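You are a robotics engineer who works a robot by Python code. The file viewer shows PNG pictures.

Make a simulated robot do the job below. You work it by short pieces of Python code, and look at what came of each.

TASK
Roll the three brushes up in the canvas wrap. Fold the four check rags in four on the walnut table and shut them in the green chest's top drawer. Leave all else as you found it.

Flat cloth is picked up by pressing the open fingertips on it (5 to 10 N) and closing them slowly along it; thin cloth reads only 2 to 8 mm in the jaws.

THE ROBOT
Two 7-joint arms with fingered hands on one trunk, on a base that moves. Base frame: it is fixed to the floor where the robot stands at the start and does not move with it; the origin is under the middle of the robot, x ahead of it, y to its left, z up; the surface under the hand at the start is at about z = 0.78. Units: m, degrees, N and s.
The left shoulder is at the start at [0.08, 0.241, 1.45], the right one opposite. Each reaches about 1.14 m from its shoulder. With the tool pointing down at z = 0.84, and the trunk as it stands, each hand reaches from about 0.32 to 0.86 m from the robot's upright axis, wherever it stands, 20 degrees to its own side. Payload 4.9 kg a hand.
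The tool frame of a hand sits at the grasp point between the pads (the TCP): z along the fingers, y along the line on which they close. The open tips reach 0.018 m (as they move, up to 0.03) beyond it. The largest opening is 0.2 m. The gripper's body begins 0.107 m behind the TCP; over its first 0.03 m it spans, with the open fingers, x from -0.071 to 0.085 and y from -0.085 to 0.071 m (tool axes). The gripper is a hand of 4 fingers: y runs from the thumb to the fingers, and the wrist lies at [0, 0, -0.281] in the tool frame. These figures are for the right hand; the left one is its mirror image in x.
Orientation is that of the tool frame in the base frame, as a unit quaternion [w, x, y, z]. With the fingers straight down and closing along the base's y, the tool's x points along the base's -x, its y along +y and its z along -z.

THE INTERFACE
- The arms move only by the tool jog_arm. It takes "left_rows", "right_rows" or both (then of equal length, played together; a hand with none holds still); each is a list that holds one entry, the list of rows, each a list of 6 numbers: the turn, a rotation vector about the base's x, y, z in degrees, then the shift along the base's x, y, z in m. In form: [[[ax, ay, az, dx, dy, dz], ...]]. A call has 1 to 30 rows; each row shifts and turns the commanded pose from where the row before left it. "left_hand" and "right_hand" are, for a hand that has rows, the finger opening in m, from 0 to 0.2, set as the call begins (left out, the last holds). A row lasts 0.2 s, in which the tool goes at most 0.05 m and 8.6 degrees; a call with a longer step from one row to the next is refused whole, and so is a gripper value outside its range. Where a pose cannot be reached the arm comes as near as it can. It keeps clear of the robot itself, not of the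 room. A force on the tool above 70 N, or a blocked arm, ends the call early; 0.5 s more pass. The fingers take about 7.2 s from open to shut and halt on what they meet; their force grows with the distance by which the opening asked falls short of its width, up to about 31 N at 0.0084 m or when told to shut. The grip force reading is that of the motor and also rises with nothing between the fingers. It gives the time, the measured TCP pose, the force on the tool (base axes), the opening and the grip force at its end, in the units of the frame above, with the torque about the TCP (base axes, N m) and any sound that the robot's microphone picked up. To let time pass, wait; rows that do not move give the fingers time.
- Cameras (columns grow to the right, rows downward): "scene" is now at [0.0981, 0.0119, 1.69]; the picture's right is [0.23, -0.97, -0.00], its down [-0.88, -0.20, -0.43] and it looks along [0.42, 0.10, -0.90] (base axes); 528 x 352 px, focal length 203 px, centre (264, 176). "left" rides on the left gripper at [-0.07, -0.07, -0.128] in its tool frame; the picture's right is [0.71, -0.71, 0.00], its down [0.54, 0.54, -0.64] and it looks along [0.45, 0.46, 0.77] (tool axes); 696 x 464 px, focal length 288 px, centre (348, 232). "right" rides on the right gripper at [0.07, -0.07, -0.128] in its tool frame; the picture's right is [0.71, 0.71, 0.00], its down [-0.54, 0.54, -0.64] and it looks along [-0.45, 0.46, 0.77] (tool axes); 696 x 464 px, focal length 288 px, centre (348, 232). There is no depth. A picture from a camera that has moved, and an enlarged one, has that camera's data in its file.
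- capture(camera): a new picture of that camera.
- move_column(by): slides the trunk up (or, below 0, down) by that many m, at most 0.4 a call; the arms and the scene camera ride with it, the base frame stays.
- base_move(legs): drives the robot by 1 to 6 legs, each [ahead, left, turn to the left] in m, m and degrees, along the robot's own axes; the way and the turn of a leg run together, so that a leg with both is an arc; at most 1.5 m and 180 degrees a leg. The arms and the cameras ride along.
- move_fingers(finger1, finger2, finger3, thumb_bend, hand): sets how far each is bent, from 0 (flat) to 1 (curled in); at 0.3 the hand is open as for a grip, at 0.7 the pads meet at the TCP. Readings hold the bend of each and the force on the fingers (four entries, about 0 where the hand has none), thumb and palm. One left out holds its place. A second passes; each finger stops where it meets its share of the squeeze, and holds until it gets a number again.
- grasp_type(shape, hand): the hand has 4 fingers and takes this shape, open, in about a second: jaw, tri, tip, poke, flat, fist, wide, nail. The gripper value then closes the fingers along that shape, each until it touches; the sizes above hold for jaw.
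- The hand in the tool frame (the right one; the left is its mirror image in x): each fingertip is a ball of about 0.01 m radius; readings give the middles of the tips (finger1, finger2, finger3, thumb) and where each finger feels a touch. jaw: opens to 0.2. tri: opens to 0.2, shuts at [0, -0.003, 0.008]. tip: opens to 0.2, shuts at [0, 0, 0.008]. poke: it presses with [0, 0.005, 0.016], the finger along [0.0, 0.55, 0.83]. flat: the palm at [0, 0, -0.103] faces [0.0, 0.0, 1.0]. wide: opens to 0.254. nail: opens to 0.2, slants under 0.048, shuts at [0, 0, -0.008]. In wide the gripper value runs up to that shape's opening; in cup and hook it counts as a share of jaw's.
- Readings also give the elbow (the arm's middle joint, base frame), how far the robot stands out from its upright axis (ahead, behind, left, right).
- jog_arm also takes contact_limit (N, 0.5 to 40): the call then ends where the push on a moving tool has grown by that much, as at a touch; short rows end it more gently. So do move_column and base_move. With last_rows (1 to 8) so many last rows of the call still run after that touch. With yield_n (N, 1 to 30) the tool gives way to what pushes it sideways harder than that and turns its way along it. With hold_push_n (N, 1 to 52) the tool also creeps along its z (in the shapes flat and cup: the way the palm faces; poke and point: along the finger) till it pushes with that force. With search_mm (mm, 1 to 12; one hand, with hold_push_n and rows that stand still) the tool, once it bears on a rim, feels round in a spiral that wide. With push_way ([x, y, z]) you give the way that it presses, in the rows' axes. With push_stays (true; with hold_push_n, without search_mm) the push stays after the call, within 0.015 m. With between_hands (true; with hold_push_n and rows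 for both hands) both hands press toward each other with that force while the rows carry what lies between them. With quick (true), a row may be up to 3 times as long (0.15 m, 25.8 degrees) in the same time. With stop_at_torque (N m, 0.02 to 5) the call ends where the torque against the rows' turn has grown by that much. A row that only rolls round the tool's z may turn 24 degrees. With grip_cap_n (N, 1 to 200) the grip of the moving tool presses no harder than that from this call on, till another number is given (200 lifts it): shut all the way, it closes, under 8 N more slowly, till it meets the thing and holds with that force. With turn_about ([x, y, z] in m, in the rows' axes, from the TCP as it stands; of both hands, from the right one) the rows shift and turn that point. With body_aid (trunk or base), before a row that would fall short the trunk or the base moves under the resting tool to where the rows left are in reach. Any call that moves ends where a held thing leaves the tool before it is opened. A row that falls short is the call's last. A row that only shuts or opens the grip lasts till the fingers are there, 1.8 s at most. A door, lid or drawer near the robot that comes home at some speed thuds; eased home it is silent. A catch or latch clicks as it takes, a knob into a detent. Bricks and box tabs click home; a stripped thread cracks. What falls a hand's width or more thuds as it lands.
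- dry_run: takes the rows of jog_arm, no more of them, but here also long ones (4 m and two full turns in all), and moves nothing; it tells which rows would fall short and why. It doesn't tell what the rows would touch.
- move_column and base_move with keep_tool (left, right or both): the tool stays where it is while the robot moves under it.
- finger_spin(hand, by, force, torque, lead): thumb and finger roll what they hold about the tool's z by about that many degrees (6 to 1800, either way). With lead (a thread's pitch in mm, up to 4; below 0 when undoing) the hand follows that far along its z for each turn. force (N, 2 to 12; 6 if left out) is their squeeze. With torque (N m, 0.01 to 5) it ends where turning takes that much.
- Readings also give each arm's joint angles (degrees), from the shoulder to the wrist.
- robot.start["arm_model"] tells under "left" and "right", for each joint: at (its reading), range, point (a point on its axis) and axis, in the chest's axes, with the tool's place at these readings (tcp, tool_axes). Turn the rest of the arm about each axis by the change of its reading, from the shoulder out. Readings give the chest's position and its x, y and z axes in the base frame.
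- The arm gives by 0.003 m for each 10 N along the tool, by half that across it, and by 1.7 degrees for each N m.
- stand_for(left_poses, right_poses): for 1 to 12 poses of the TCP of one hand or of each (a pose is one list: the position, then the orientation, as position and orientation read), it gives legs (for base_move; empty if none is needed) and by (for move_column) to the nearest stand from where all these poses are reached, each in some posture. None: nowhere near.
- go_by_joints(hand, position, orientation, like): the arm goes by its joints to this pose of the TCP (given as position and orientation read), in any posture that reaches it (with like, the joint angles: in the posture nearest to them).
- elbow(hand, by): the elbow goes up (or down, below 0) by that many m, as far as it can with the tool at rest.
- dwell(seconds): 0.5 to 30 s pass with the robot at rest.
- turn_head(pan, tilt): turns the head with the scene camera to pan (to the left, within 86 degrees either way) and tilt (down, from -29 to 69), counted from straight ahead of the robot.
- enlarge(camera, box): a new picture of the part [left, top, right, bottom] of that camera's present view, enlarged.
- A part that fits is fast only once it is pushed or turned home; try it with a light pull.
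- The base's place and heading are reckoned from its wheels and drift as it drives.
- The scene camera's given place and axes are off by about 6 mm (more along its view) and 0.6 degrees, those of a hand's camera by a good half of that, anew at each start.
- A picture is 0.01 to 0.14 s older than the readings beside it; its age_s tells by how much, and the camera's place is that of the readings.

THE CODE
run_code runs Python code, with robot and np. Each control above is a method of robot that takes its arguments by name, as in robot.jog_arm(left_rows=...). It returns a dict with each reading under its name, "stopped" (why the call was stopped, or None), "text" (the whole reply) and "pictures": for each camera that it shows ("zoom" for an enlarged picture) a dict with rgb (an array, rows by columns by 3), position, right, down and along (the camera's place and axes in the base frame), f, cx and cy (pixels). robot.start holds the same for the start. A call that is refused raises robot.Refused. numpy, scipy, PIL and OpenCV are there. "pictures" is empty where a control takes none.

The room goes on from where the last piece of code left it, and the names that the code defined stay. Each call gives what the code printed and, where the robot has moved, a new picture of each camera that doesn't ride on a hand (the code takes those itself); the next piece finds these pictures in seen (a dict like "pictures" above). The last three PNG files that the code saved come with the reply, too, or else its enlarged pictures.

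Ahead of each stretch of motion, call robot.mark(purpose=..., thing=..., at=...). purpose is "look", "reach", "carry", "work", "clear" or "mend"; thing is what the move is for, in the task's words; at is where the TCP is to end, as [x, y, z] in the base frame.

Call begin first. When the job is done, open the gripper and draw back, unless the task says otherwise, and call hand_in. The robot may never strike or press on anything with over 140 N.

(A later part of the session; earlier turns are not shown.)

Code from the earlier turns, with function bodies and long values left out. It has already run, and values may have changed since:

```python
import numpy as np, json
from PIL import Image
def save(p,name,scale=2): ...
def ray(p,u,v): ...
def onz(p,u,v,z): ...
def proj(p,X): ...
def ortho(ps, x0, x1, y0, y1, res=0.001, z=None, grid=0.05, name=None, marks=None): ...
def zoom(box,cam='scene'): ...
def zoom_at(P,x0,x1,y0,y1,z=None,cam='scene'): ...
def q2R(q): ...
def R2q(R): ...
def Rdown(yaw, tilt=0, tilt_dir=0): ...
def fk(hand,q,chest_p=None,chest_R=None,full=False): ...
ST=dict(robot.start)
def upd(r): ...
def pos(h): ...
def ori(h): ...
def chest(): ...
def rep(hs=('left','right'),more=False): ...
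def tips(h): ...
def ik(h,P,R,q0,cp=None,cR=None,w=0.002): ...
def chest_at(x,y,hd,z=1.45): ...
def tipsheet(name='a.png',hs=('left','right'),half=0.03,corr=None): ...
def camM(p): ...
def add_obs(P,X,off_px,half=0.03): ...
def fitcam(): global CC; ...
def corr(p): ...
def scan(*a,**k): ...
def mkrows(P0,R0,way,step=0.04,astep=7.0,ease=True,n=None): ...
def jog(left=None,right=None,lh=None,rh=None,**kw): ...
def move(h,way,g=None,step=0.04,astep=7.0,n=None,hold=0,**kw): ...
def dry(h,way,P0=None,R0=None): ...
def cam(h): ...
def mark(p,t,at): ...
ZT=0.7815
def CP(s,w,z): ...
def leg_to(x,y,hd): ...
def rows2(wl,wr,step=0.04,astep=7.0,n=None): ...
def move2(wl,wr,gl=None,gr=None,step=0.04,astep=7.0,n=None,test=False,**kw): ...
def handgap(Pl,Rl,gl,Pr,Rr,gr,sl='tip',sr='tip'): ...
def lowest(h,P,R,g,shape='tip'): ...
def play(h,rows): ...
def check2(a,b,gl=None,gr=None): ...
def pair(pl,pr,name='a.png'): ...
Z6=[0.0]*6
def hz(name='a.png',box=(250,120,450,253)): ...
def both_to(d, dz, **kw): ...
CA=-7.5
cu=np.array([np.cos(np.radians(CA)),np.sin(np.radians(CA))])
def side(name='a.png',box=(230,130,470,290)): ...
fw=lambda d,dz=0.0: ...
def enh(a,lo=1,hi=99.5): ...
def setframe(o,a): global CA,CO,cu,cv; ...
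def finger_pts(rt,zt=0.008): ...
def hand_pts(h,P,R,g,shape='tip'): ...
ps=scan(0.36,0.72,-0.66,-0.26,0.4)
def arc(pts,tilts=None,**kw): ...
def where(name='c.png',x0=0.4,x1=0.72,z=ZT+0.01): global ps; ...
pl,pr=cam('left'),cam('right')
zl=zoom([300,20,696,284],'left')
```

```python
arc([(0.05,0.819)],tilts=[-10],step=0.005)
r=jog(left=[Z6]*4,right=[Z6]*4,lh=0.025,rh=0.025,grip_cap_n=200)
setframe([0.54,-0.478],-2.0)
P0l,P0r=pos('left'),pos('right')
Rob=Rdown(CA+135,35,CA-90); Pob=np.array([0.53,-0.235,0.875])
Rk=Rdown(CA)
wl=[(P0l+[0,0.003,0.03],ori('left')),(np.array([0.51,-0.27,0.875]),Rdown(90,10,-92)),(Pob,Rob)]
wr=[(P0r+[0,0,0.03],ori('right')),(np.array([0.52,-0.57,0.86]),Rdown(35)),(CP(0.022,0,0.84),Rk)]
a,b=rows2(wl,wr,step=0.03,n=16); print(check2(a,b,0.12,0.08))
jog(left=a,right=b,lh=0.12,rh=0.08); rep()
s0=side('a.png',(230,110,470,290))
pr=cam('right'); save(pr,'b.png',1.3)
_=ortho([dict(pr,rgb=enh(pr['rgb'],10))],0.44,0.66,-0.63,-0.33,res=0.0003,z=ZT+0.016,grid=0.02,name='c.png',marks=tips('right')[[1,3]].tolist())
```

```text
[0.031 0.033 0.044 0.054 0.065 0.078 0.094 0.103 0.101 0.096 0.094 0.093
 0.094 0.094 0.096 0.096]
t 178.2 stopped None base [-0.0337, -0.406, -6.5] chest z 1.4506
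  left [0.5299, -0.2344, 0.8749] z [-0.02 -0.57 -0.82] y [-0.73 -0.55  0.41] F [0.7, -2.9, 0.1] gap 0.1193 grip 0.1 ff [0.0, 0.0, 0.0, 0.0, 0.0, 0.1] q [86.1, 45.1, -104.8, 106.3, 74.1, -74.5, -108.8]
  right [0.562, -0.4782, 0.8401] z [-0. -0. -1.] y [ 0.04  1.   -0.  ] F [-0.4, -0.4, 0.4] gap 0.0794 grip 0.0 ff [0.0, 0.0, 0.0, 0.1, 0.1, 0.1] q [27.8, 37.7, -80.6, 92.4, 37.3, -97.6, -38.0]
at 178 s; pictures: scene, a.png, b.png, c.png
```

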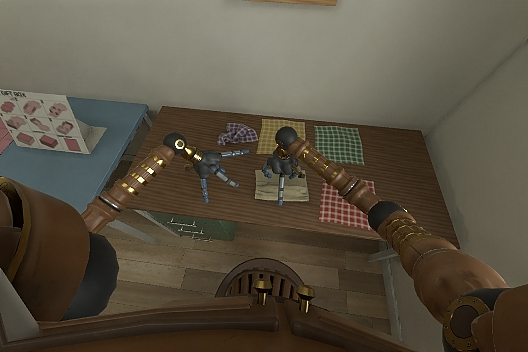

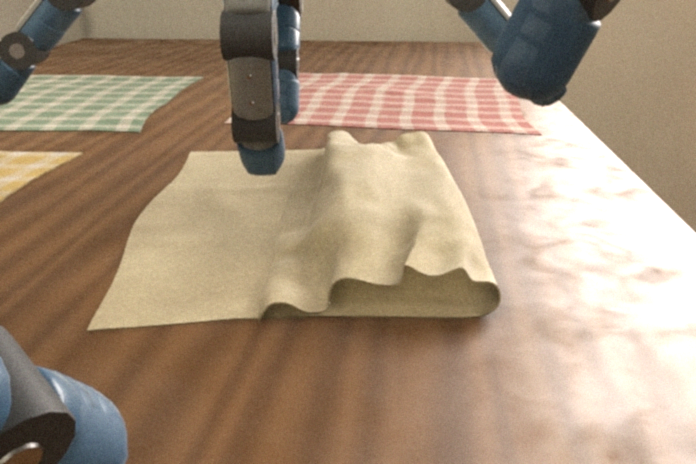

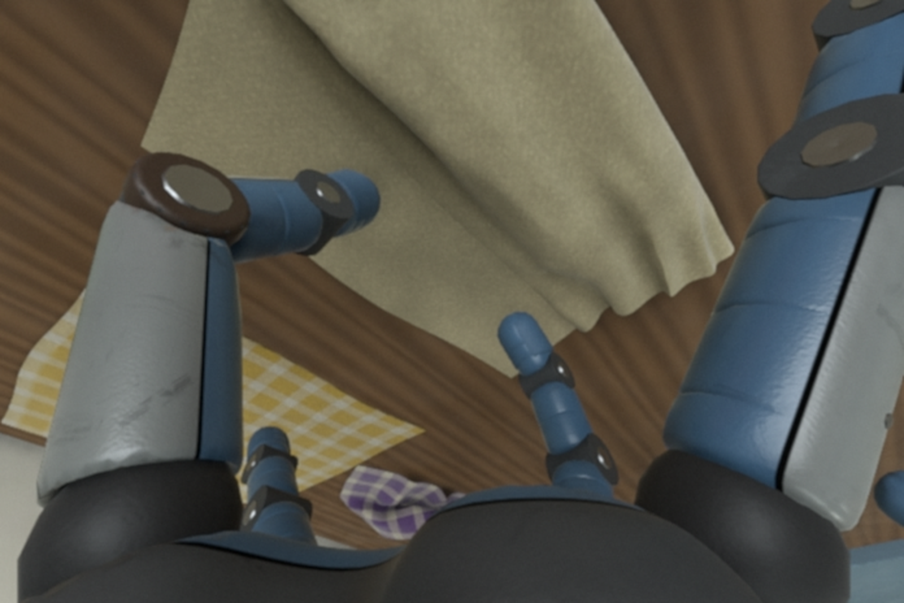

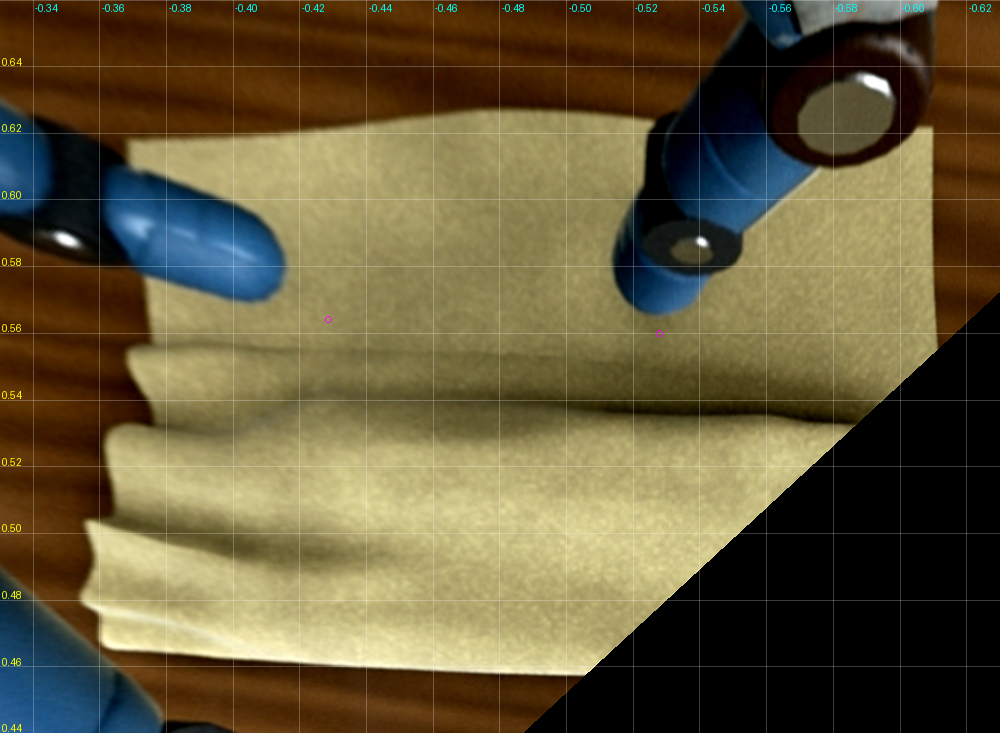

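```python
move('right',[(np.array([0.565,-0.480,0.8035]),Rk)],step=0.012)
move('right',[(np.array([0.515,-0.479,0.8035]),Rk)],step=0.008); rep('right')
s0=side(None,(230,110,470,290))
move('right',[(np.array([0.485,-0.478,0.8035]),Rdown(-3))],step=0.007); rep('right')
s1=side(None,(230,110,470,290))
Image.fromarray(np.hstack([s0,s1])).save('a.png')
where('c.png',0.38,0.7)
```

```text
t 181.8 stopped None base [-0.0337, -0.406, -6.5] chest z 1.4506
  right [0.5148, -0.4793, 0.8039] z [ 0. -0. -1.] y [ 0.03  1.   -0.  ] F [0.9, -1.8, 0.0] gap 0.0794 grip 0.0 ff [0.0, 0.0, 0.1, 0.1, 0.0, 0.0] q [34.7, 32.0, -87.0, 96.1, 31.9, -96.6, -38.7]
t 183.5 stopped None base [-0.0337, -0.406, -6.5] chest z 1.4504
  right [0.4846, -0.4776, 0.8034] z [ 0.    0.01 -1.  ] y [0.06 1.   0.01] F [0.3, -1.4, -1.2] gap 0.0794 grip 0.1 ff [0.0, 0.1, 0.1, 0.0, 0.0, 0.0] q [39.7, 29.6, -91.4, 100.5, 29.9, -98.0, -36.4]
at 184 s; pictures: scene, a.png, c.png
```

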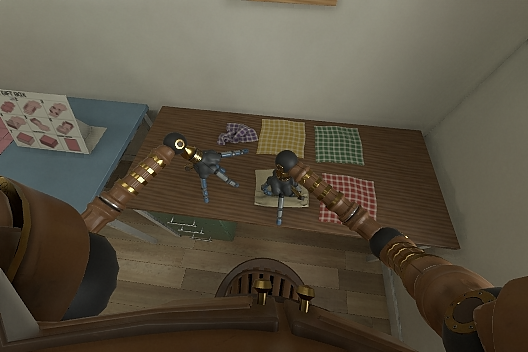

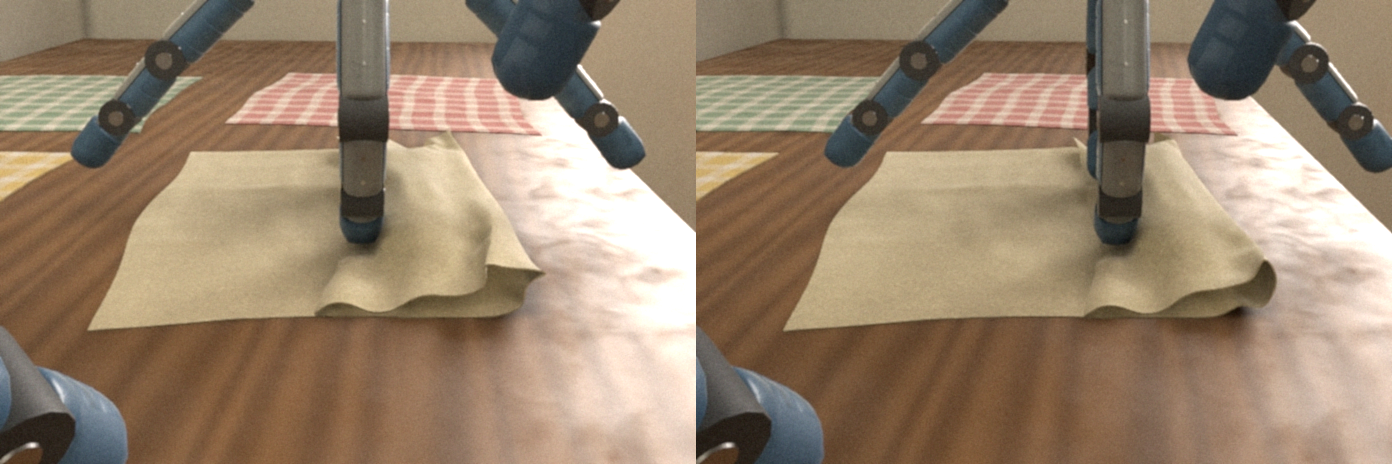

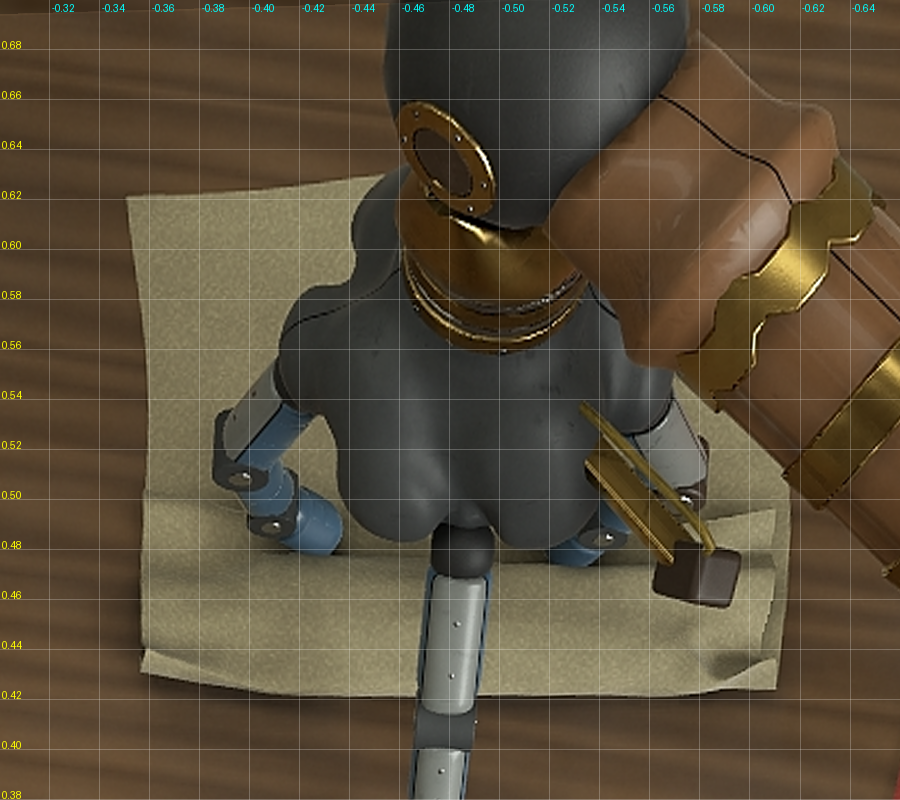

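```python
setframe([0.632,-0.478],0.0)
R2=Rdown(73)
PL=np.array([0.629-0.016,-0.376,0.822]); PR=np.array([0.633-0.016,-0.582,0.822])
mark('reach','canvas wrap',PL)
P0=pos('right')
wr=[(P0+[0.01,0,0.03],ori('right')),(PR+[-0.02,-0.03,0.03],Rdown(62)),(PR,R2)]
wl=[(np.array([0.58,-0.26,0.87]),Rdown(82,8,-92)),(PL+[0,0.05,0.02],R2),(PL,R2)]
a,b=rows2(wl,wr,n=19); print(check2(a,b,0.026,0.026))
jog(left=a,right=b,lh=0.027,rh=0.027); rep()
pl,pr=cam('left'),cam('right')
def hview(h,p=None,half=0.07,z=None,res=0.0003):
    p=p or cam(h); c=pos(h); T=tips(h)
    mk=T[[1,3]].tolist() if ST[h+'_shape'] in('tip','nail') else T.tolist()
    x0=round(c[0]-half,2); y0=round(c[1]-half,2)
    ortho(p,x0,x0+2*half,y0,y0+2*half,res=res,z=(ZT+0.001 if z is None else z),name='_t.png',marks=mk,grid=0.02)
    return np.array(Image.open('_t.png'))
import os
def hv2(name='b.png',**k):
    im=np.hstack([hview('left',**k),hview('right',**k)]); os.remove('_t.png'); Image.fromarray(im).save(name)
pair(pl,pr,'a.png'); hv2()
```

```text
[0.108 0.108 0.112 0.105 0.1   0.095 0.093 0.092 0.094 0.098 0.102 0.106
 0.112 0.099 0.086 0.073 0.056 0.045 0.031]
t 188.4 stopped None base [-0.0337, -0.406, -6.5] chest z 1.4506
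  left [0.6138, -0.3764, 0.8215] z [ 0. -0. -1.] y [-0.96  0.29 -0.  ] F [-0.6, -2.6, 1.2] gap 0.027 grip 0.1 ff [0.0, 0.1, 0.0, 0.0, 0.1, 0.0] q [37.0, 57.2, -102.1, 89.9, 56.3, -79.5, -130.9]
  right [0.6175, -0.5821, 0.821] z [-0. -0. -1.] y [-0.96  0.29 -0.  ] F [0.9, -2.6, 0.9] gap 0.0276 grip 0.0 ff [0.0, 0.1, 0.1, 0.1, 0.0, 0.0] q [34.7, 53.0, -94.7, 84.8, 53.0, -83.2, -115.6]
at 188 s; pictures: scene, a.png, b.png
```

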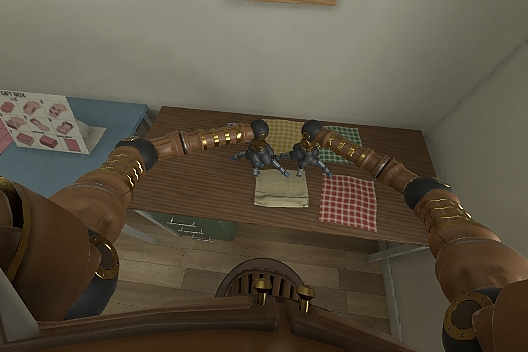

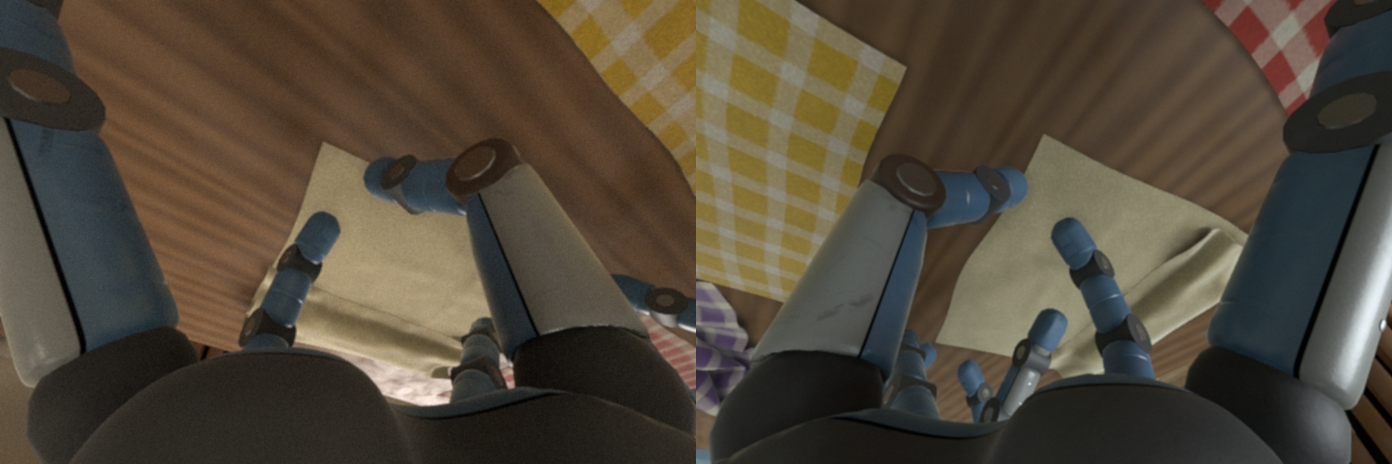

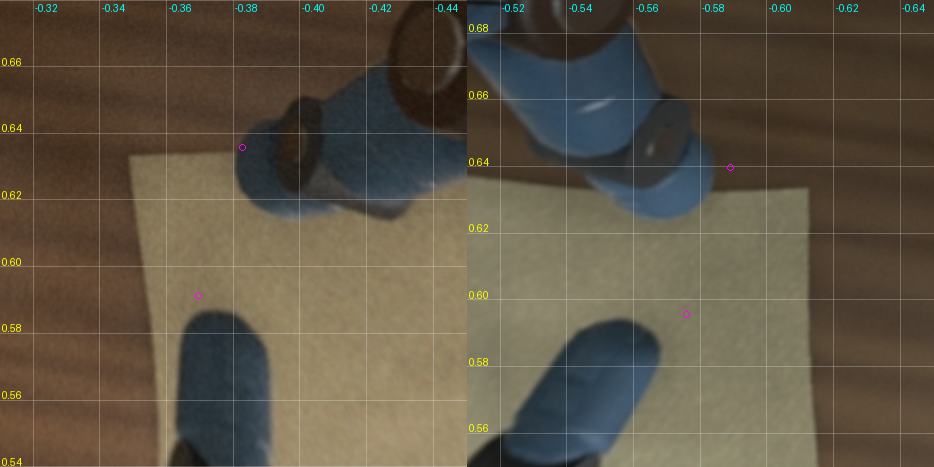

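```python
mark('work','canvas wrap',[0.44,-0.378,0.81])
move2([(np.array([0.617,-0.375,0.8025]),R2)],[(np.array([0.6175,-0.583,0.8025]),R2)],n=4)
r=jog(left=[Z6]*5,right=[Z6]*5,hold_push_n=7); rep()
r=jog(left=[Z6]*7,right=[Z6]*7,lh=0.0,rh=0.0,hold_push_n=7); rep(more=True)
up=[[0,0,0,0.004,0,0.006],[0,0,0,0.008,0,0.008],[0,0,0,0.008,0,0.006]]
jog(left=up,right=up); rep()
hz('a.png',box=(220,100,490,280))
```

```text
t 191.0 stopped None base [-0.0337, -0.406, -6.5] chest z 1.4508
  left [0.6168, -0.3748, 0.7995] z [-0. -0. -1.] y [-0.95  0.3  -0.  ] F [-1.0, -0.4, 4.9] gap 0.027 grip 0.1 ff [0.1, 0.1, 0.0, 0.0, 0.0, 0.0] q [36.3, 56.1, -102.6, 86.6, 55.9, -77.5, -132.9]
  right [0.6177, -0.5831, 0.7991] z [ 0.01  0.   -1.  ] y [-0.96  0.29 -0.  ] F [-0.5, -0.4, 6.6] gap 0.0276 grip 0.0 ff [0.0, 0.0, 0.0, 0.1, 3.9, 0.0] q [34.7, 51.6, -95.2, 82.5, 52.0, -80.6, -116.9]
t 194.3 stopped None base [-0.0337, -0.4059, -6.5] chest z 1.4507
  left [0.617, -0.3751, 0.8022] z [-0. -0. -1.] y [-0.95  0.3   0.  ] F [-2.0, 0.8, 9.0] gap 0.0 grip 30.7 ff [0.1, 0.0, 0.1, 0.1, 0.0, 0.1] q [36.2, 56.2, -102.4, 86.7, 56.1, -77.7, -133.0]
    tips [[-0.116, -0.0002, 0.006], [-0.0006, 0.0064, 0.0111], [0.1157, 0.0006, 0.0063], [0.0002, -0.0061, 0.0111]] bend [0.26, 0.69, 0.26, 0.7] T [-0.15, -0.01, 0.24] elbow [0.411, -0.029, 1.195]
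  right [0.6176, -0.5827, 0.802] z [ 0.    0.01 -1.  ] y [-0.96  0.29 -0.  ] F [-0.5, 1.6, 8.6] gap 0.0 grip 31.1 ff [0.0, 0.0, 0.1, 0.0, 0.1, 0.1] q [34.7, 51.8, -95.0, 82.6, 52.2, -80.9, -117.0]
    tips [[0.1164, 0.0003, 0.0056], [0.0, 0.0067, 0.0098], [-0.1158, -0.0007, 0.0061], [-0.0003, -0.0049, 0.0102]] bend [0.26, 0.7, 0.26, 0.7] T [-0.25, 0.1, -0.03] elbow [0.308, -0.853, 1.171]
t 195.4 stopped None base [-0.0337, -0.406, -6.5] chest z 1.4505
  left [0.6376, -0.375, 0.8202] z [-0. -0. -1.] y [-0.95  0.3  -0.  ] F [-1.3, -0.4, 0.2] gap 0.0 grip 28.6 ff [0.0, 0.0, 0.0, 0.0, 0.1, 0.1] q [35.2, 57.7, -100.4, 85.7, 57.8, -78.7, -134.2]
  right [0.6382, -0.5825, 0.8187] z [ 0.01  0.01 -1.  ] y [-0.96  0.29 -0.  ] F [-1.7, -0.5, 0.3] gap 0.0 grip 30.8 ff [0.1, 0.0, 0.0, 0.0, 0.1, 0.0] q [32.7, 53.4, -92.9, 81.0, 53.7, -81.8, -117.7]
at 195 s; pictures: scene, a.png
```

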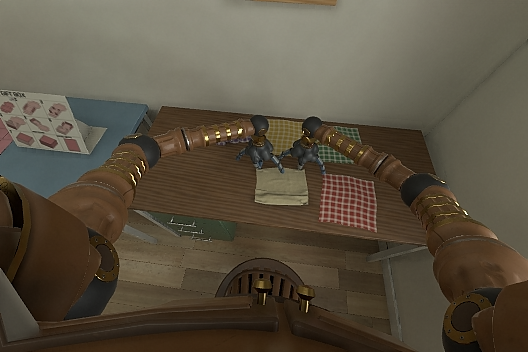

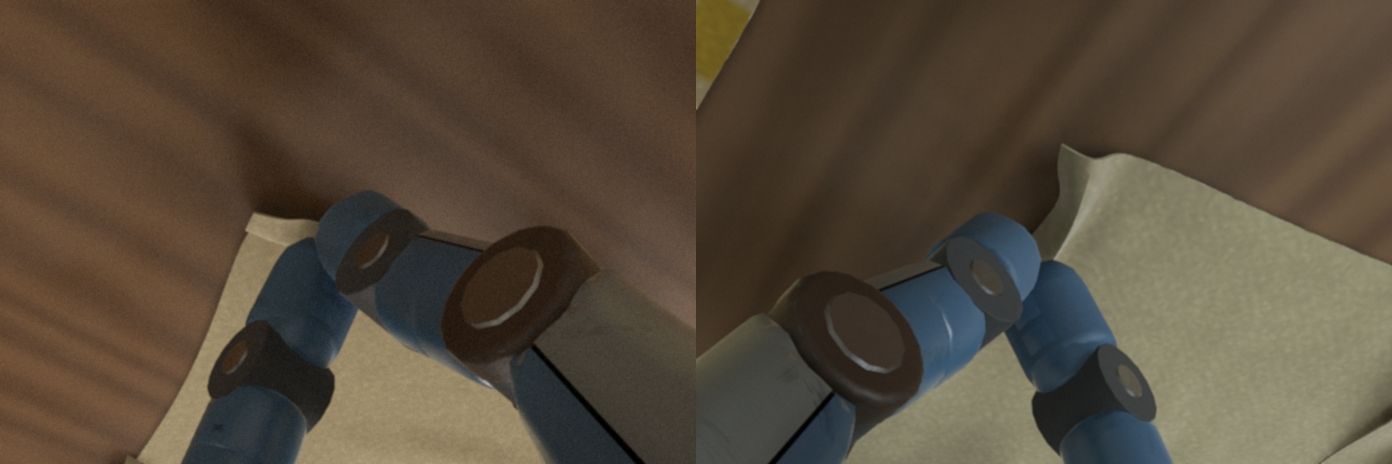

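```python
G0l,G0r=pos('left'),pos('right')
def arc(pts,tilts=None,yaw=73,**kw):
    tilts=tilts or [0]*len(pts)
    wl=[(np.array([*(G0l[:2]+cu*d),z]),Rdown(yaw,-t,CA)) for (d,z),t in zip(pts,tilts)]
    wr=[(np.array([*(G0r[:2]+cu*d),z]),Rdown(yaw,-t,CA)) for (d,z),t in zip(pts,tilts)]
    return move2(wl,wr,**kw)
arc([(0.06,0.826)],step=0.01); rep()
hz('a.png',box=(220,100,490,280))
where('c.png',0.42,0.76)
```

```text
t 198.6 stopped None base [-0.0337, -0.406, -6.5] chest z 1.4506
  left [0.6975, -0.3747, 0.8253] z [-0. -0. -1.] y [-0.96  0.29  0.  ] F [-1.8, -2.8, 1.2] gap 0.0 grip 3.1 ff [0.0, 0.0, 0.0, 0.1, 0.1, 0.0] q [29.8, 59.3, -95.7, 74.7, 61.2, -77.2, -140.8]
  right [0.6978, -0.5833, 0.8261] z [-0. -0. -1.] y [-0.95  0.3  -0.  ] F [0.0, -2.0, -0.1] gap 0.0 grip 2.9 ff [0.1, 0.0, 0.0, 0.0, 0.0, 0.2] q [24.5, 56.3, -87.6, 68.4, 57.2, -80.1, -123.0]
at 199 s; pictures: scene, a.png, c.png
```

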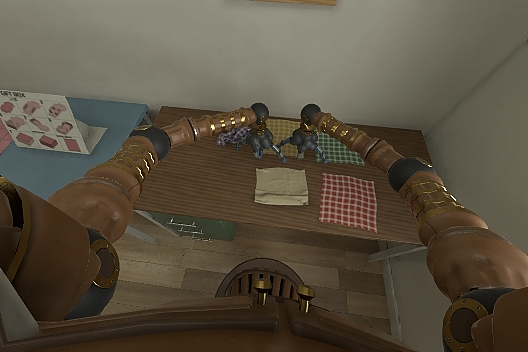

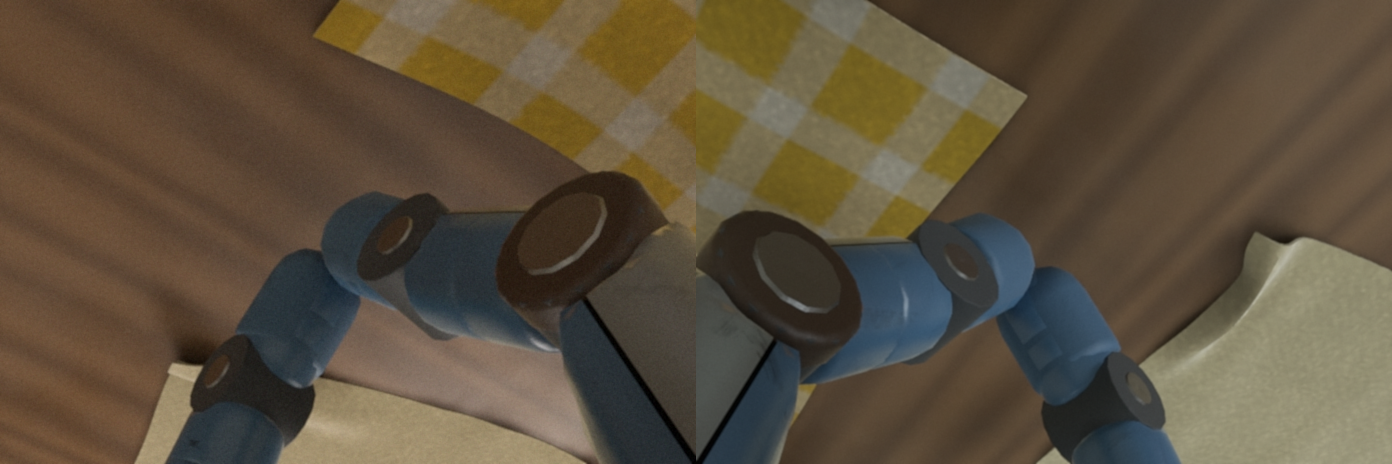

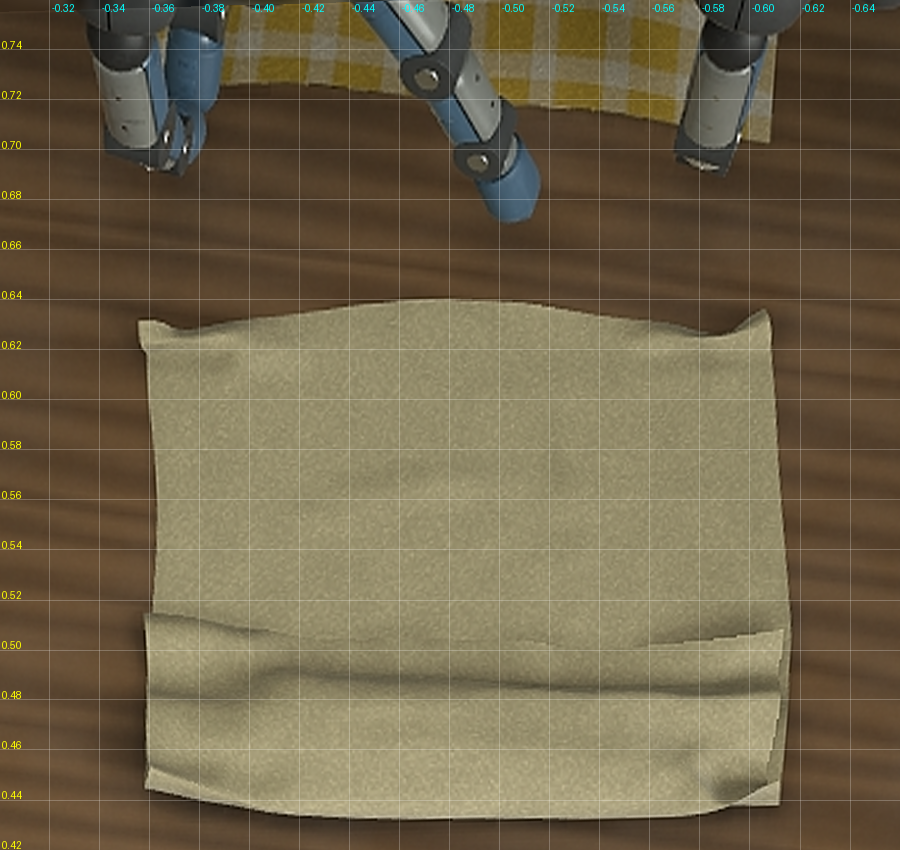

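```python
mark('mend','canvas wrap',[0.615,-0.378,0.802])
move2([(np.array([0.616,-0.379,0.82]),R2)],[(np.array([0.614,-0.581,0.82]),R2)],gl=0.042,gr=0.042,n=9); rep()
hv2()
```

```text
t 200.8 stopped None base [-0.0337, -0.406, -6.5] chest z 1.4503
  left [0.616, -0.3794, 0.8201] z [ 0.    0.01 -1.  ] y [-0.96  0.29  0.  ] F [1.0, -1.3, 1.3] gap 0.0422 grip 0.0 ff [0.0, 0.0, 0.0, 0.1, 0.0, 0.0] q [36.1, 57.0, -101.6, 89.0, 56.2, -79.9, -131.1]
  right [0.614, -0.5806, 0.8203] z [ 0. -0. -1.] y [-0.96  0.29 -0.  ] F [2.8, 0.5, 0.6] gap 0.0431 grip 0.1 ff [0.0, 0.0, 0.1, 0.0, 0.0, 0.0] q [35.1, 52.4, -94.6, 85.5, 52.2, -83.5, -115.4]
at 201 s; pictures: scene, b.png
```

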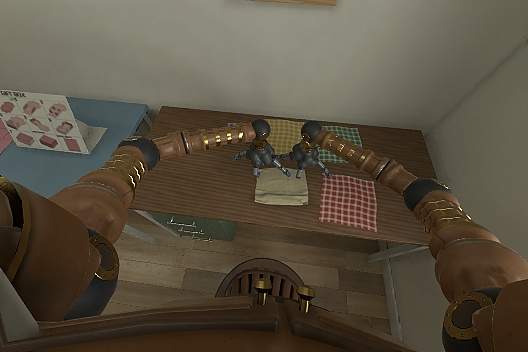

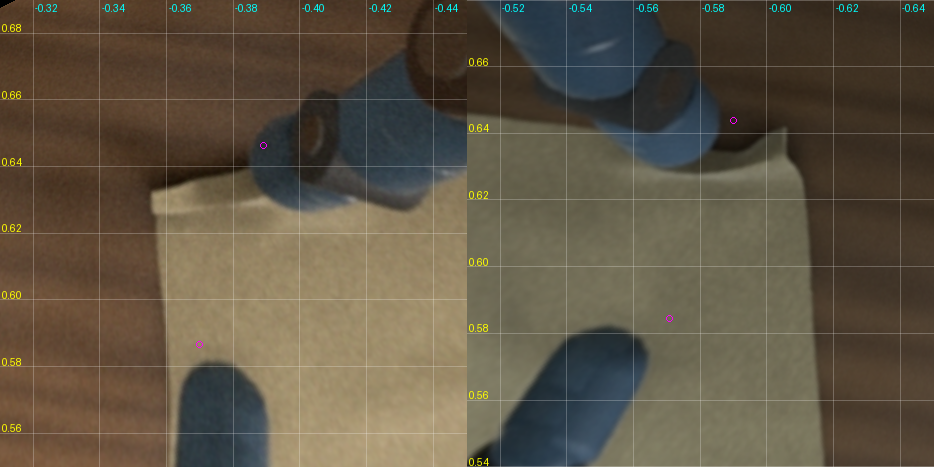

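```python
def tipd(h):
    T=np.array(ST[h+'_fingertips']); return round(float(np.linalg.norm(T[1]-T[3])),4)
move2([(np.array([0.615,-0.382,0.8025]),R2)],[(np.array([0.613,-0.582,0.8025]),R2)],n=4)
r=jog(left=[Z6]*4,right=[Z6]*4,hold_push_n=7)
r=jog(left=[Z6]*9,right=[Z6]*9,lh=0.0,rh=0.0,hold_push_n=7); rep(more=True); print(tipd('left'),tipd('right'))
hz('a.png',box=(220,100,490,280))
```

```text
t 207.3 stopped None base [-0.0337, -0.406, -6.5] chest z 1.4503
  left [0.6152, -0.382, 0.8025] z [-0. -0. -1.] y [-0.96  0.29  0.  ] F [-1.1, -1.6, 6.1] gap 0.0 grip 31.3 ff [0.0, 0.0, 0.0, 0.0, 0.0, 0.0] q [35.6, 55.8, -101.9, 86.8, 55.7, -78.2, -132.1]
    tips [[-0.115, -0.0001, 0.0065], [0.0002, 0.0071, 0.0105], [0.1158, -0.0004, 0.0062], [0.0003, -0.0058, 0.0106]] bend [0.26, 0.69, 0.26, 0.7] T [0.27, -0.19, 0.03] elbow [0.411, -0.034, 1.192]
  right [0.6134, -0.5821, 0.8005] z [ 0.    0.01 -1.  ] y [-0.96  0.29  0.  ] F [0.7, -2.3, 6.1] gap 0.0 grip 30.9 ff [0.1, 0.9, 0.0, 0.1, 2.3, 0.0] q [34.9, 51.2, -94.9, 83.0, 51.8, -81.6, -116.9]
    tips [[0.1163, 0.0001, 0.0056], [0.0054, 0.0099, 0.0087], [-0.1157, 0.0002, 0.0064], [-0.0002, -0.0042, 0.0089]] bend [0.26, 0.69, 0.26, 0.7] T [0.51, 0.11, -0.03] elbow [0.306, -0.853, 1.168]
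0.0129 0.0152
at 207 s; pictures: scene, a.png
```

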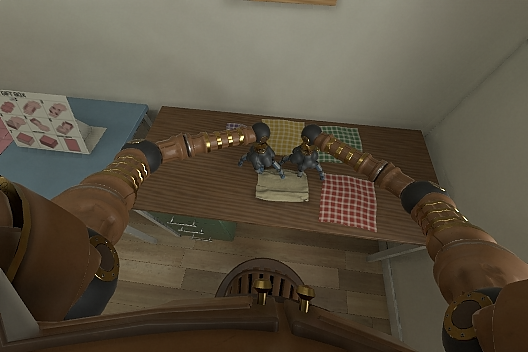

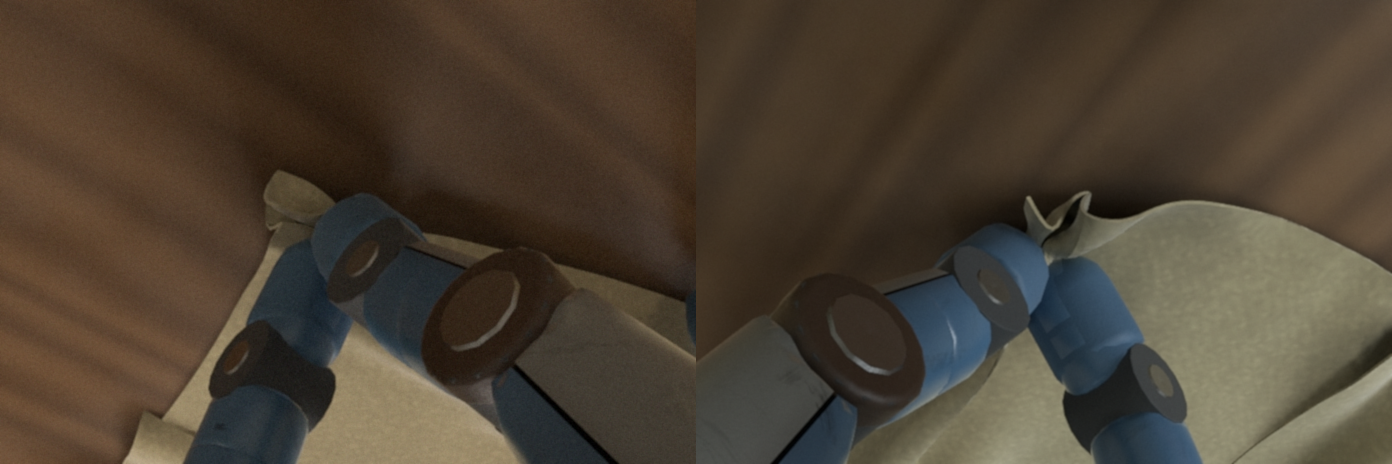

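```python
a=zoom([280,150,400,230],'left'); b=zoom([296,150,416,230],'right')
Image.fromarray(np.hstack([enh(a['rgb']),enh(b['rgb'])])).save('a.png')
where('c.png',0.42,0.76)
pl,pr=cam('left'),cam('right'); pair(pl,pr,'b.png')
print(r['text'][:1500])
```

```text
clock: 207.3
left_position: [0.6152, -0.382, 0.8025]
left_orientation: [-0.002, -0.596, 0.803, 0.0]
left_contact_force: [-1.1, -1.6, 6.1]
left_mean force: [-0.94, -1.46, 7.11]
left_wrist_torque: [0.27, -0.19, 0.03]
left_finger_gap: 0.0
left_finger_force: 31.3
left_shape: tip
left_bend: [0.26, 0.69, 0.26, 0.7]
left_finger forces: [0.0, 0.0, 0.0, 0.0, 0.0, 0.0]
left_fingertips: [[-0.115, -0.0001, 0.0065], [0.0002, 0.0071, 0.0105], [0.1158, -0.0004, 0.0062], [0.0003, -0.0058, 0.0106]]
left_joint angles: [35.6, 55.8, -101.9, 86.8, 55.7, -78.2, -132.1]
left_elbow: [0.411, -0.034, 1.192]
right_position: [0.6134, -0.5821, 0.8005]
right_orientation: [0.002, -0.596, 0.803, 0.002]
right_contact_force: [0.7, -2.3, 6.1]
right_mean force: [0.39, -2.59, 5.98]
right_wrist_torque: [0.51, 0.11, -0.03]
right_finger_gap: 0.0
right_finger_force: 30.9
right_shape: tip
right_bend: [0.26, 0.69, 0.26, 0.7]
right_finger forces: [0.1, 0.9, 0.0, 0.1, 2.3, 0.0]
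right_fingertips: [[0.1163, 0.0001, 0.0056], [0.0054, 0.0099, 0.0087], [-0.1157, 0.0002, 0.0064], [-0.0002, -0.0042, 0.0089]]
right_touch: [-, [0.0012, 0.009, 0.0196], -, [0.0023, -0.0061, 0.0196]]
right_joint angles: [34.9, 51.2, -94.9, 83.0, 51.8, -81.6, -116.9]
right_elbow: [0.306, -0.853, 1.168]
left joints allow a turn about the tool's z of: [50.0, -340.0]
right joints allow a turn about the tool's z of: [320.0, -60.0]
trunk travel left (down, up): [-0.468, 0.372]
robot x, y, heading: [-0.0337, -0.406, -6.5]
stands out: [0.75, 0.3, 0.5, 0.49
at 207 s; pictures: a.png, c.png, b.png
```

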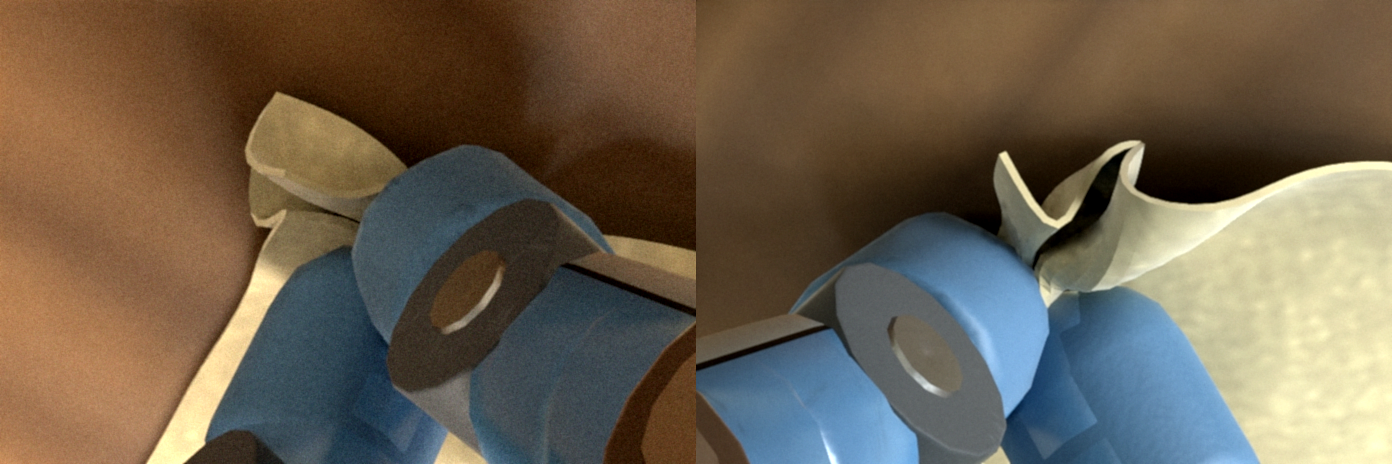

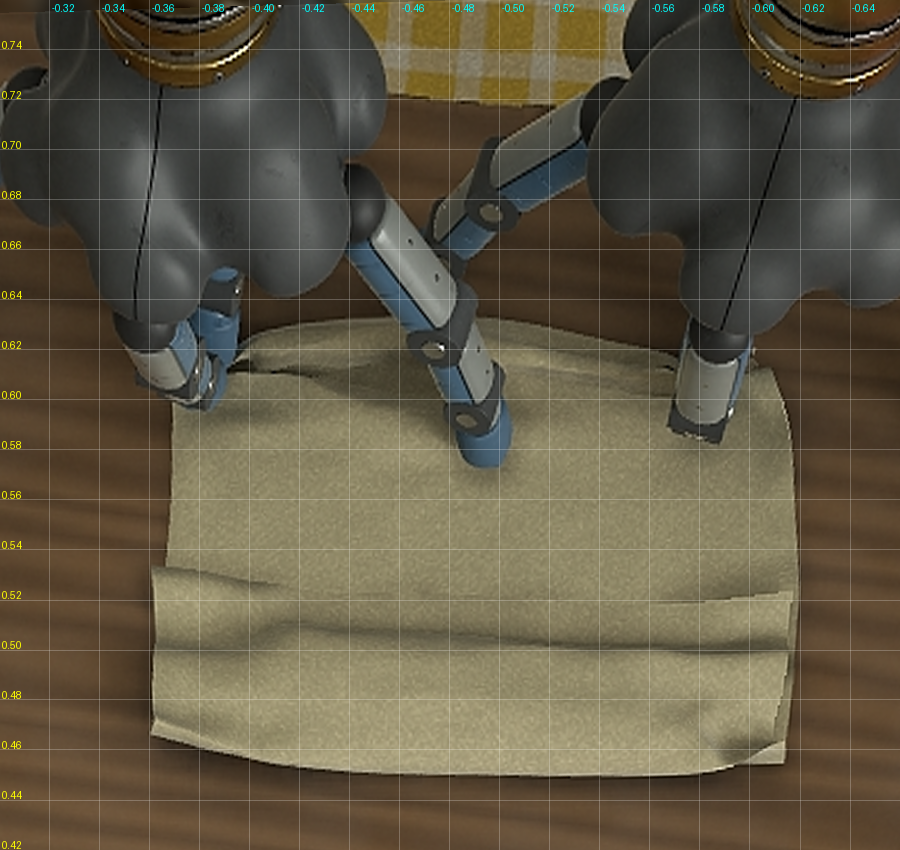

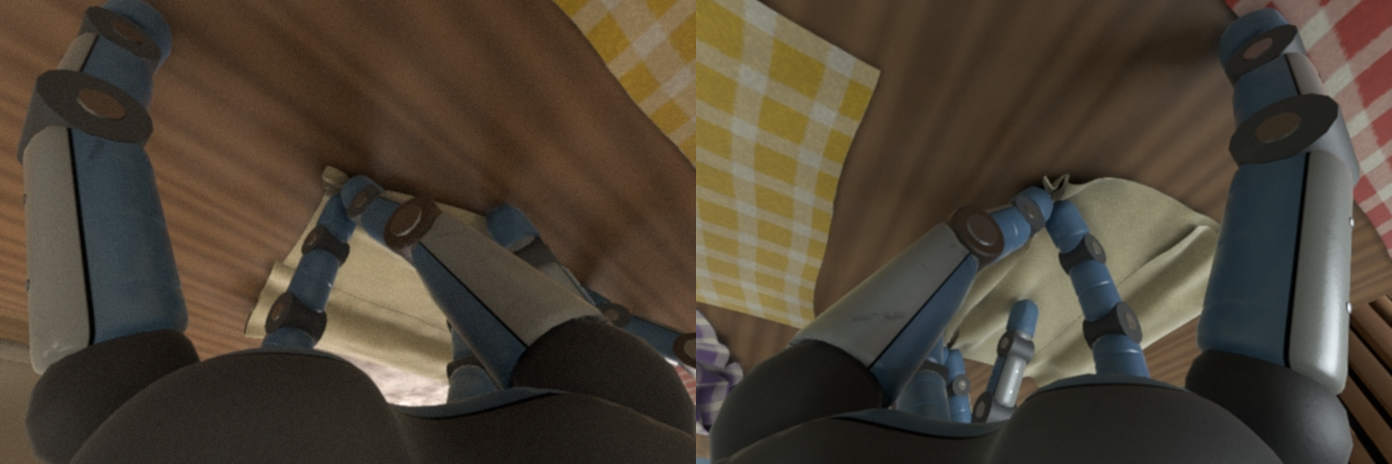

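```python
up=[[0,0,0,0,0,0.005],[0,0,0,0,0,0.006],[0,0,0,0,0,0.006],Z6,Z6,Z6]
jog(left=up,right=up); rep(more=True); print(tipd('left'),tipd('right'))
hz('a.png',box=(220,100,490,280))
```

```text
t 209.0 stopped None base [-0.0337, -0.406, -6.5] chest z 1.4503
  left [0.6149, -0.3816, 0.817] z [-0. -0. -1.] y [-0.96  0.29  0.  ] F [-0.9, -1.0, 2.6] gap 0.0 grip 3.0 ff [0.0, 0.0, 0.0, 0.0, 0.1, 0.0] q [36.2, 56.5, -101.4, 88.7, 56.1, -79.6, -131.4]
    tips [[-0.1328, 0.0004, -0.0029], [-0.0007, 0.0071, 0.0082], [0.1317, -0.0002, -0.0027], [0.0, -0.007, 0.0075]] bend [0.15, 0.7, 0.15, 0.7] T [0.19, -0.14, 0.24] elbow [0.412, -0.029, 1.197]
  right [0.6128, -0.5823, 0.8146] z [-0.  0. -1.] y [-0.96  0.29  0.  ] F [0.8, -0.2, -1.1] gap 0.0 grip 31.1 ff [0.0, 0.0, 0.1, 0.0, 0.1, 0.0] q [35.5, 51.9, -94.5, 85.0, 52.2, -83.1, -116.2]
    tips [[0.1163, 0.0001, 0.0056], [0.0054, 0.0099, 0.0087], [-0.1156, 0.0002, 0.007], [-0.0002, -0.0042, 0.0089]] bend [0.26, 0.69, 0.26, 0.7] T [-0.14, 0.14, -0.1] elbow [0.306, -0.858, 1.172]
0.0141 0.0152
at 209 s; pictures: scene, a.png
```

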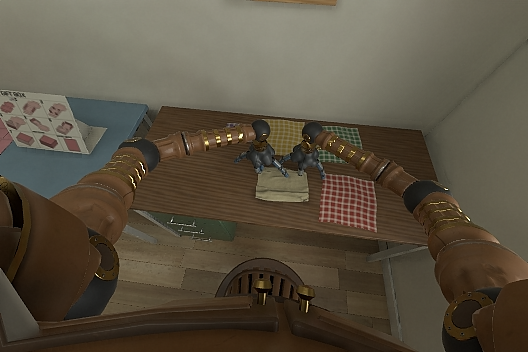

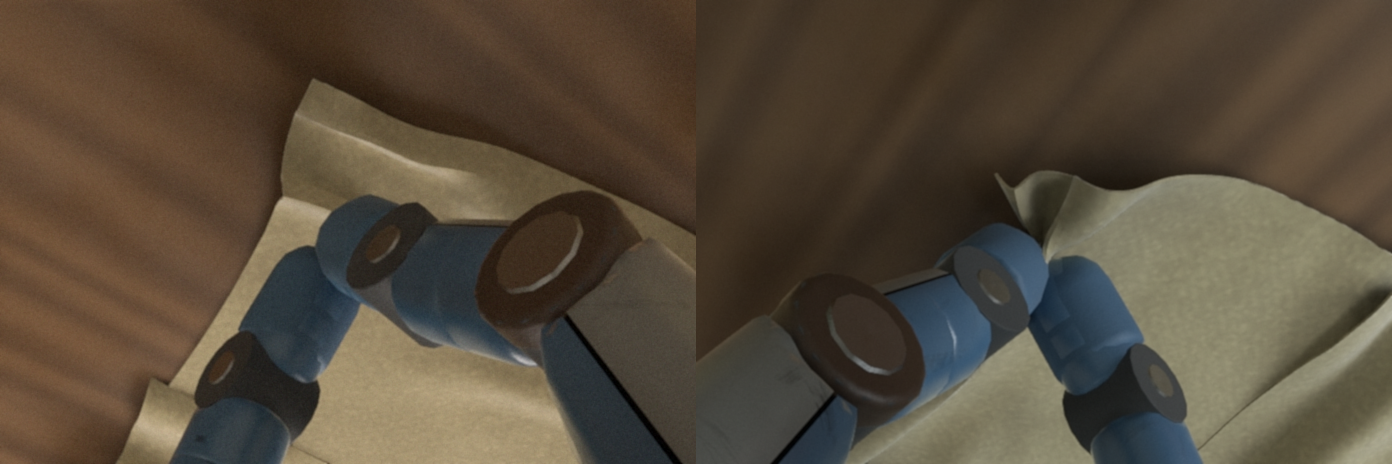

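```python
Rl=Rdown(76)
a=mkrows(pos('left'),ori('left'),[(np.array([0.609,-0.390,0.817]),Rl)],n=10); print(check2(a,[],0.052,None))
jog(left=a,lh=0.052); rep('left')
Image.fromarray(hview('left',half=0.08)).save('a.png'); os.remove('_t.png')
```

```text
[0.03  0.029 0.028 0.026 0.025 0.024 0.023 0.021 0.021 0.02 ]
t 211.4 stopped None base [-0.0337, -0.406, -6.5] chest z 1.4503
  left [0.6087, -0.3908, 0.8173] z [-0. -0. -1.] y [-0.97  0.25 -0.  ] F [-0.3, -0.6, 1.4] gap 0.0512 grip 0.0 ff [0.0, 0.1, 0.0, 0.1, 0.1, 0.0] q [35.6, 55.8, -101.1, 89.3, 55.2, -80.2, -128.1]
at 211 s; pictures: scene, a.png
```

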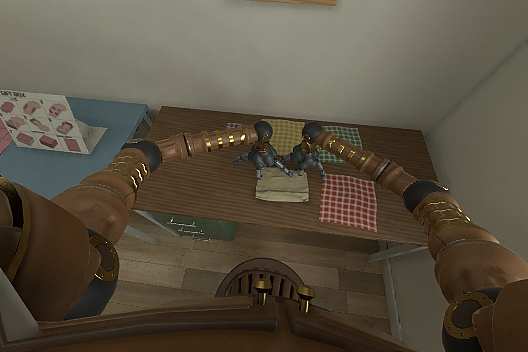

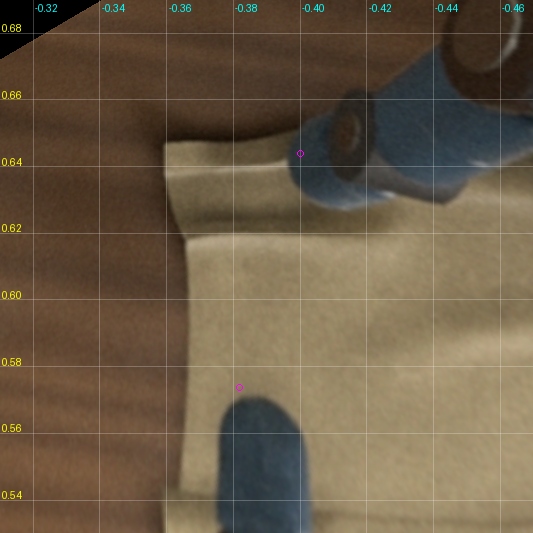

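```python
move('left',[(np.array([0.6075,-0.3905,0.8025]),Rl)],n=3)
r=jog(left=[Z6]*4,hold_push_n=6)
r=jog(left=[Z6]*10,lh=0.0,hold_push_n=6); rep('left',True); print(tipd('left'))
z0=zoom([220,100,490,280],'left')
move('left',[(np.array([0.610,-0.388,0.816]),R2)],n=3,hold=2); rep('left'); print(tipd('left'))
pair(z0,zoom([220,100,490,280],'left'))
```

```text
t 217.8 stopped None base [-0.0337, -0.406, -6.5] chest z 1.4503
  left [0.608, -0.39, 0.8002] z [ 0.  0. -1.] y [-0.97  0.24 -0.  ] F [-0.5, -2.3, 6.2] gap 0.0 grip 31.6 ff [0.0, 0.1, 0.0, 0.0, 0.5, 0.0] q [35.2, 54.8, -101.6, 87.5, 54.1, -79.1, -127.8]
    tips [[-0.1157, -0.0003, 0.0063], [0.0001, 0.0102, 0.008], [0.1153, -0.0001, 0.0059], [-0.0003, -0.0084, 0.0095]] bend [0.26, 0.7, 0.26, 0.7] T [0.08, -0.26, 0.08] elbow [0.408, -0.038, 1.186]
0.0187
t 219.1 stopped None base [-0.0337, -0.406, -6.5] chest z 1.4503
  left [0.6097, -0.3881, 0.8152] z [ 0.  0. -1.] y [-0.96  0.29  0.  ] F [-2.0, -0.8, -0.6] gap 0.0 grip 30.9 ff [0.0, 0.1, 0.0, 0.1, 0.1, 0.0] q [35.6, 56.1, -101.5, 89.1, 55.3, -80.0, -130.4]
0.0179
at 219 s; pictures: scene, a.png
```

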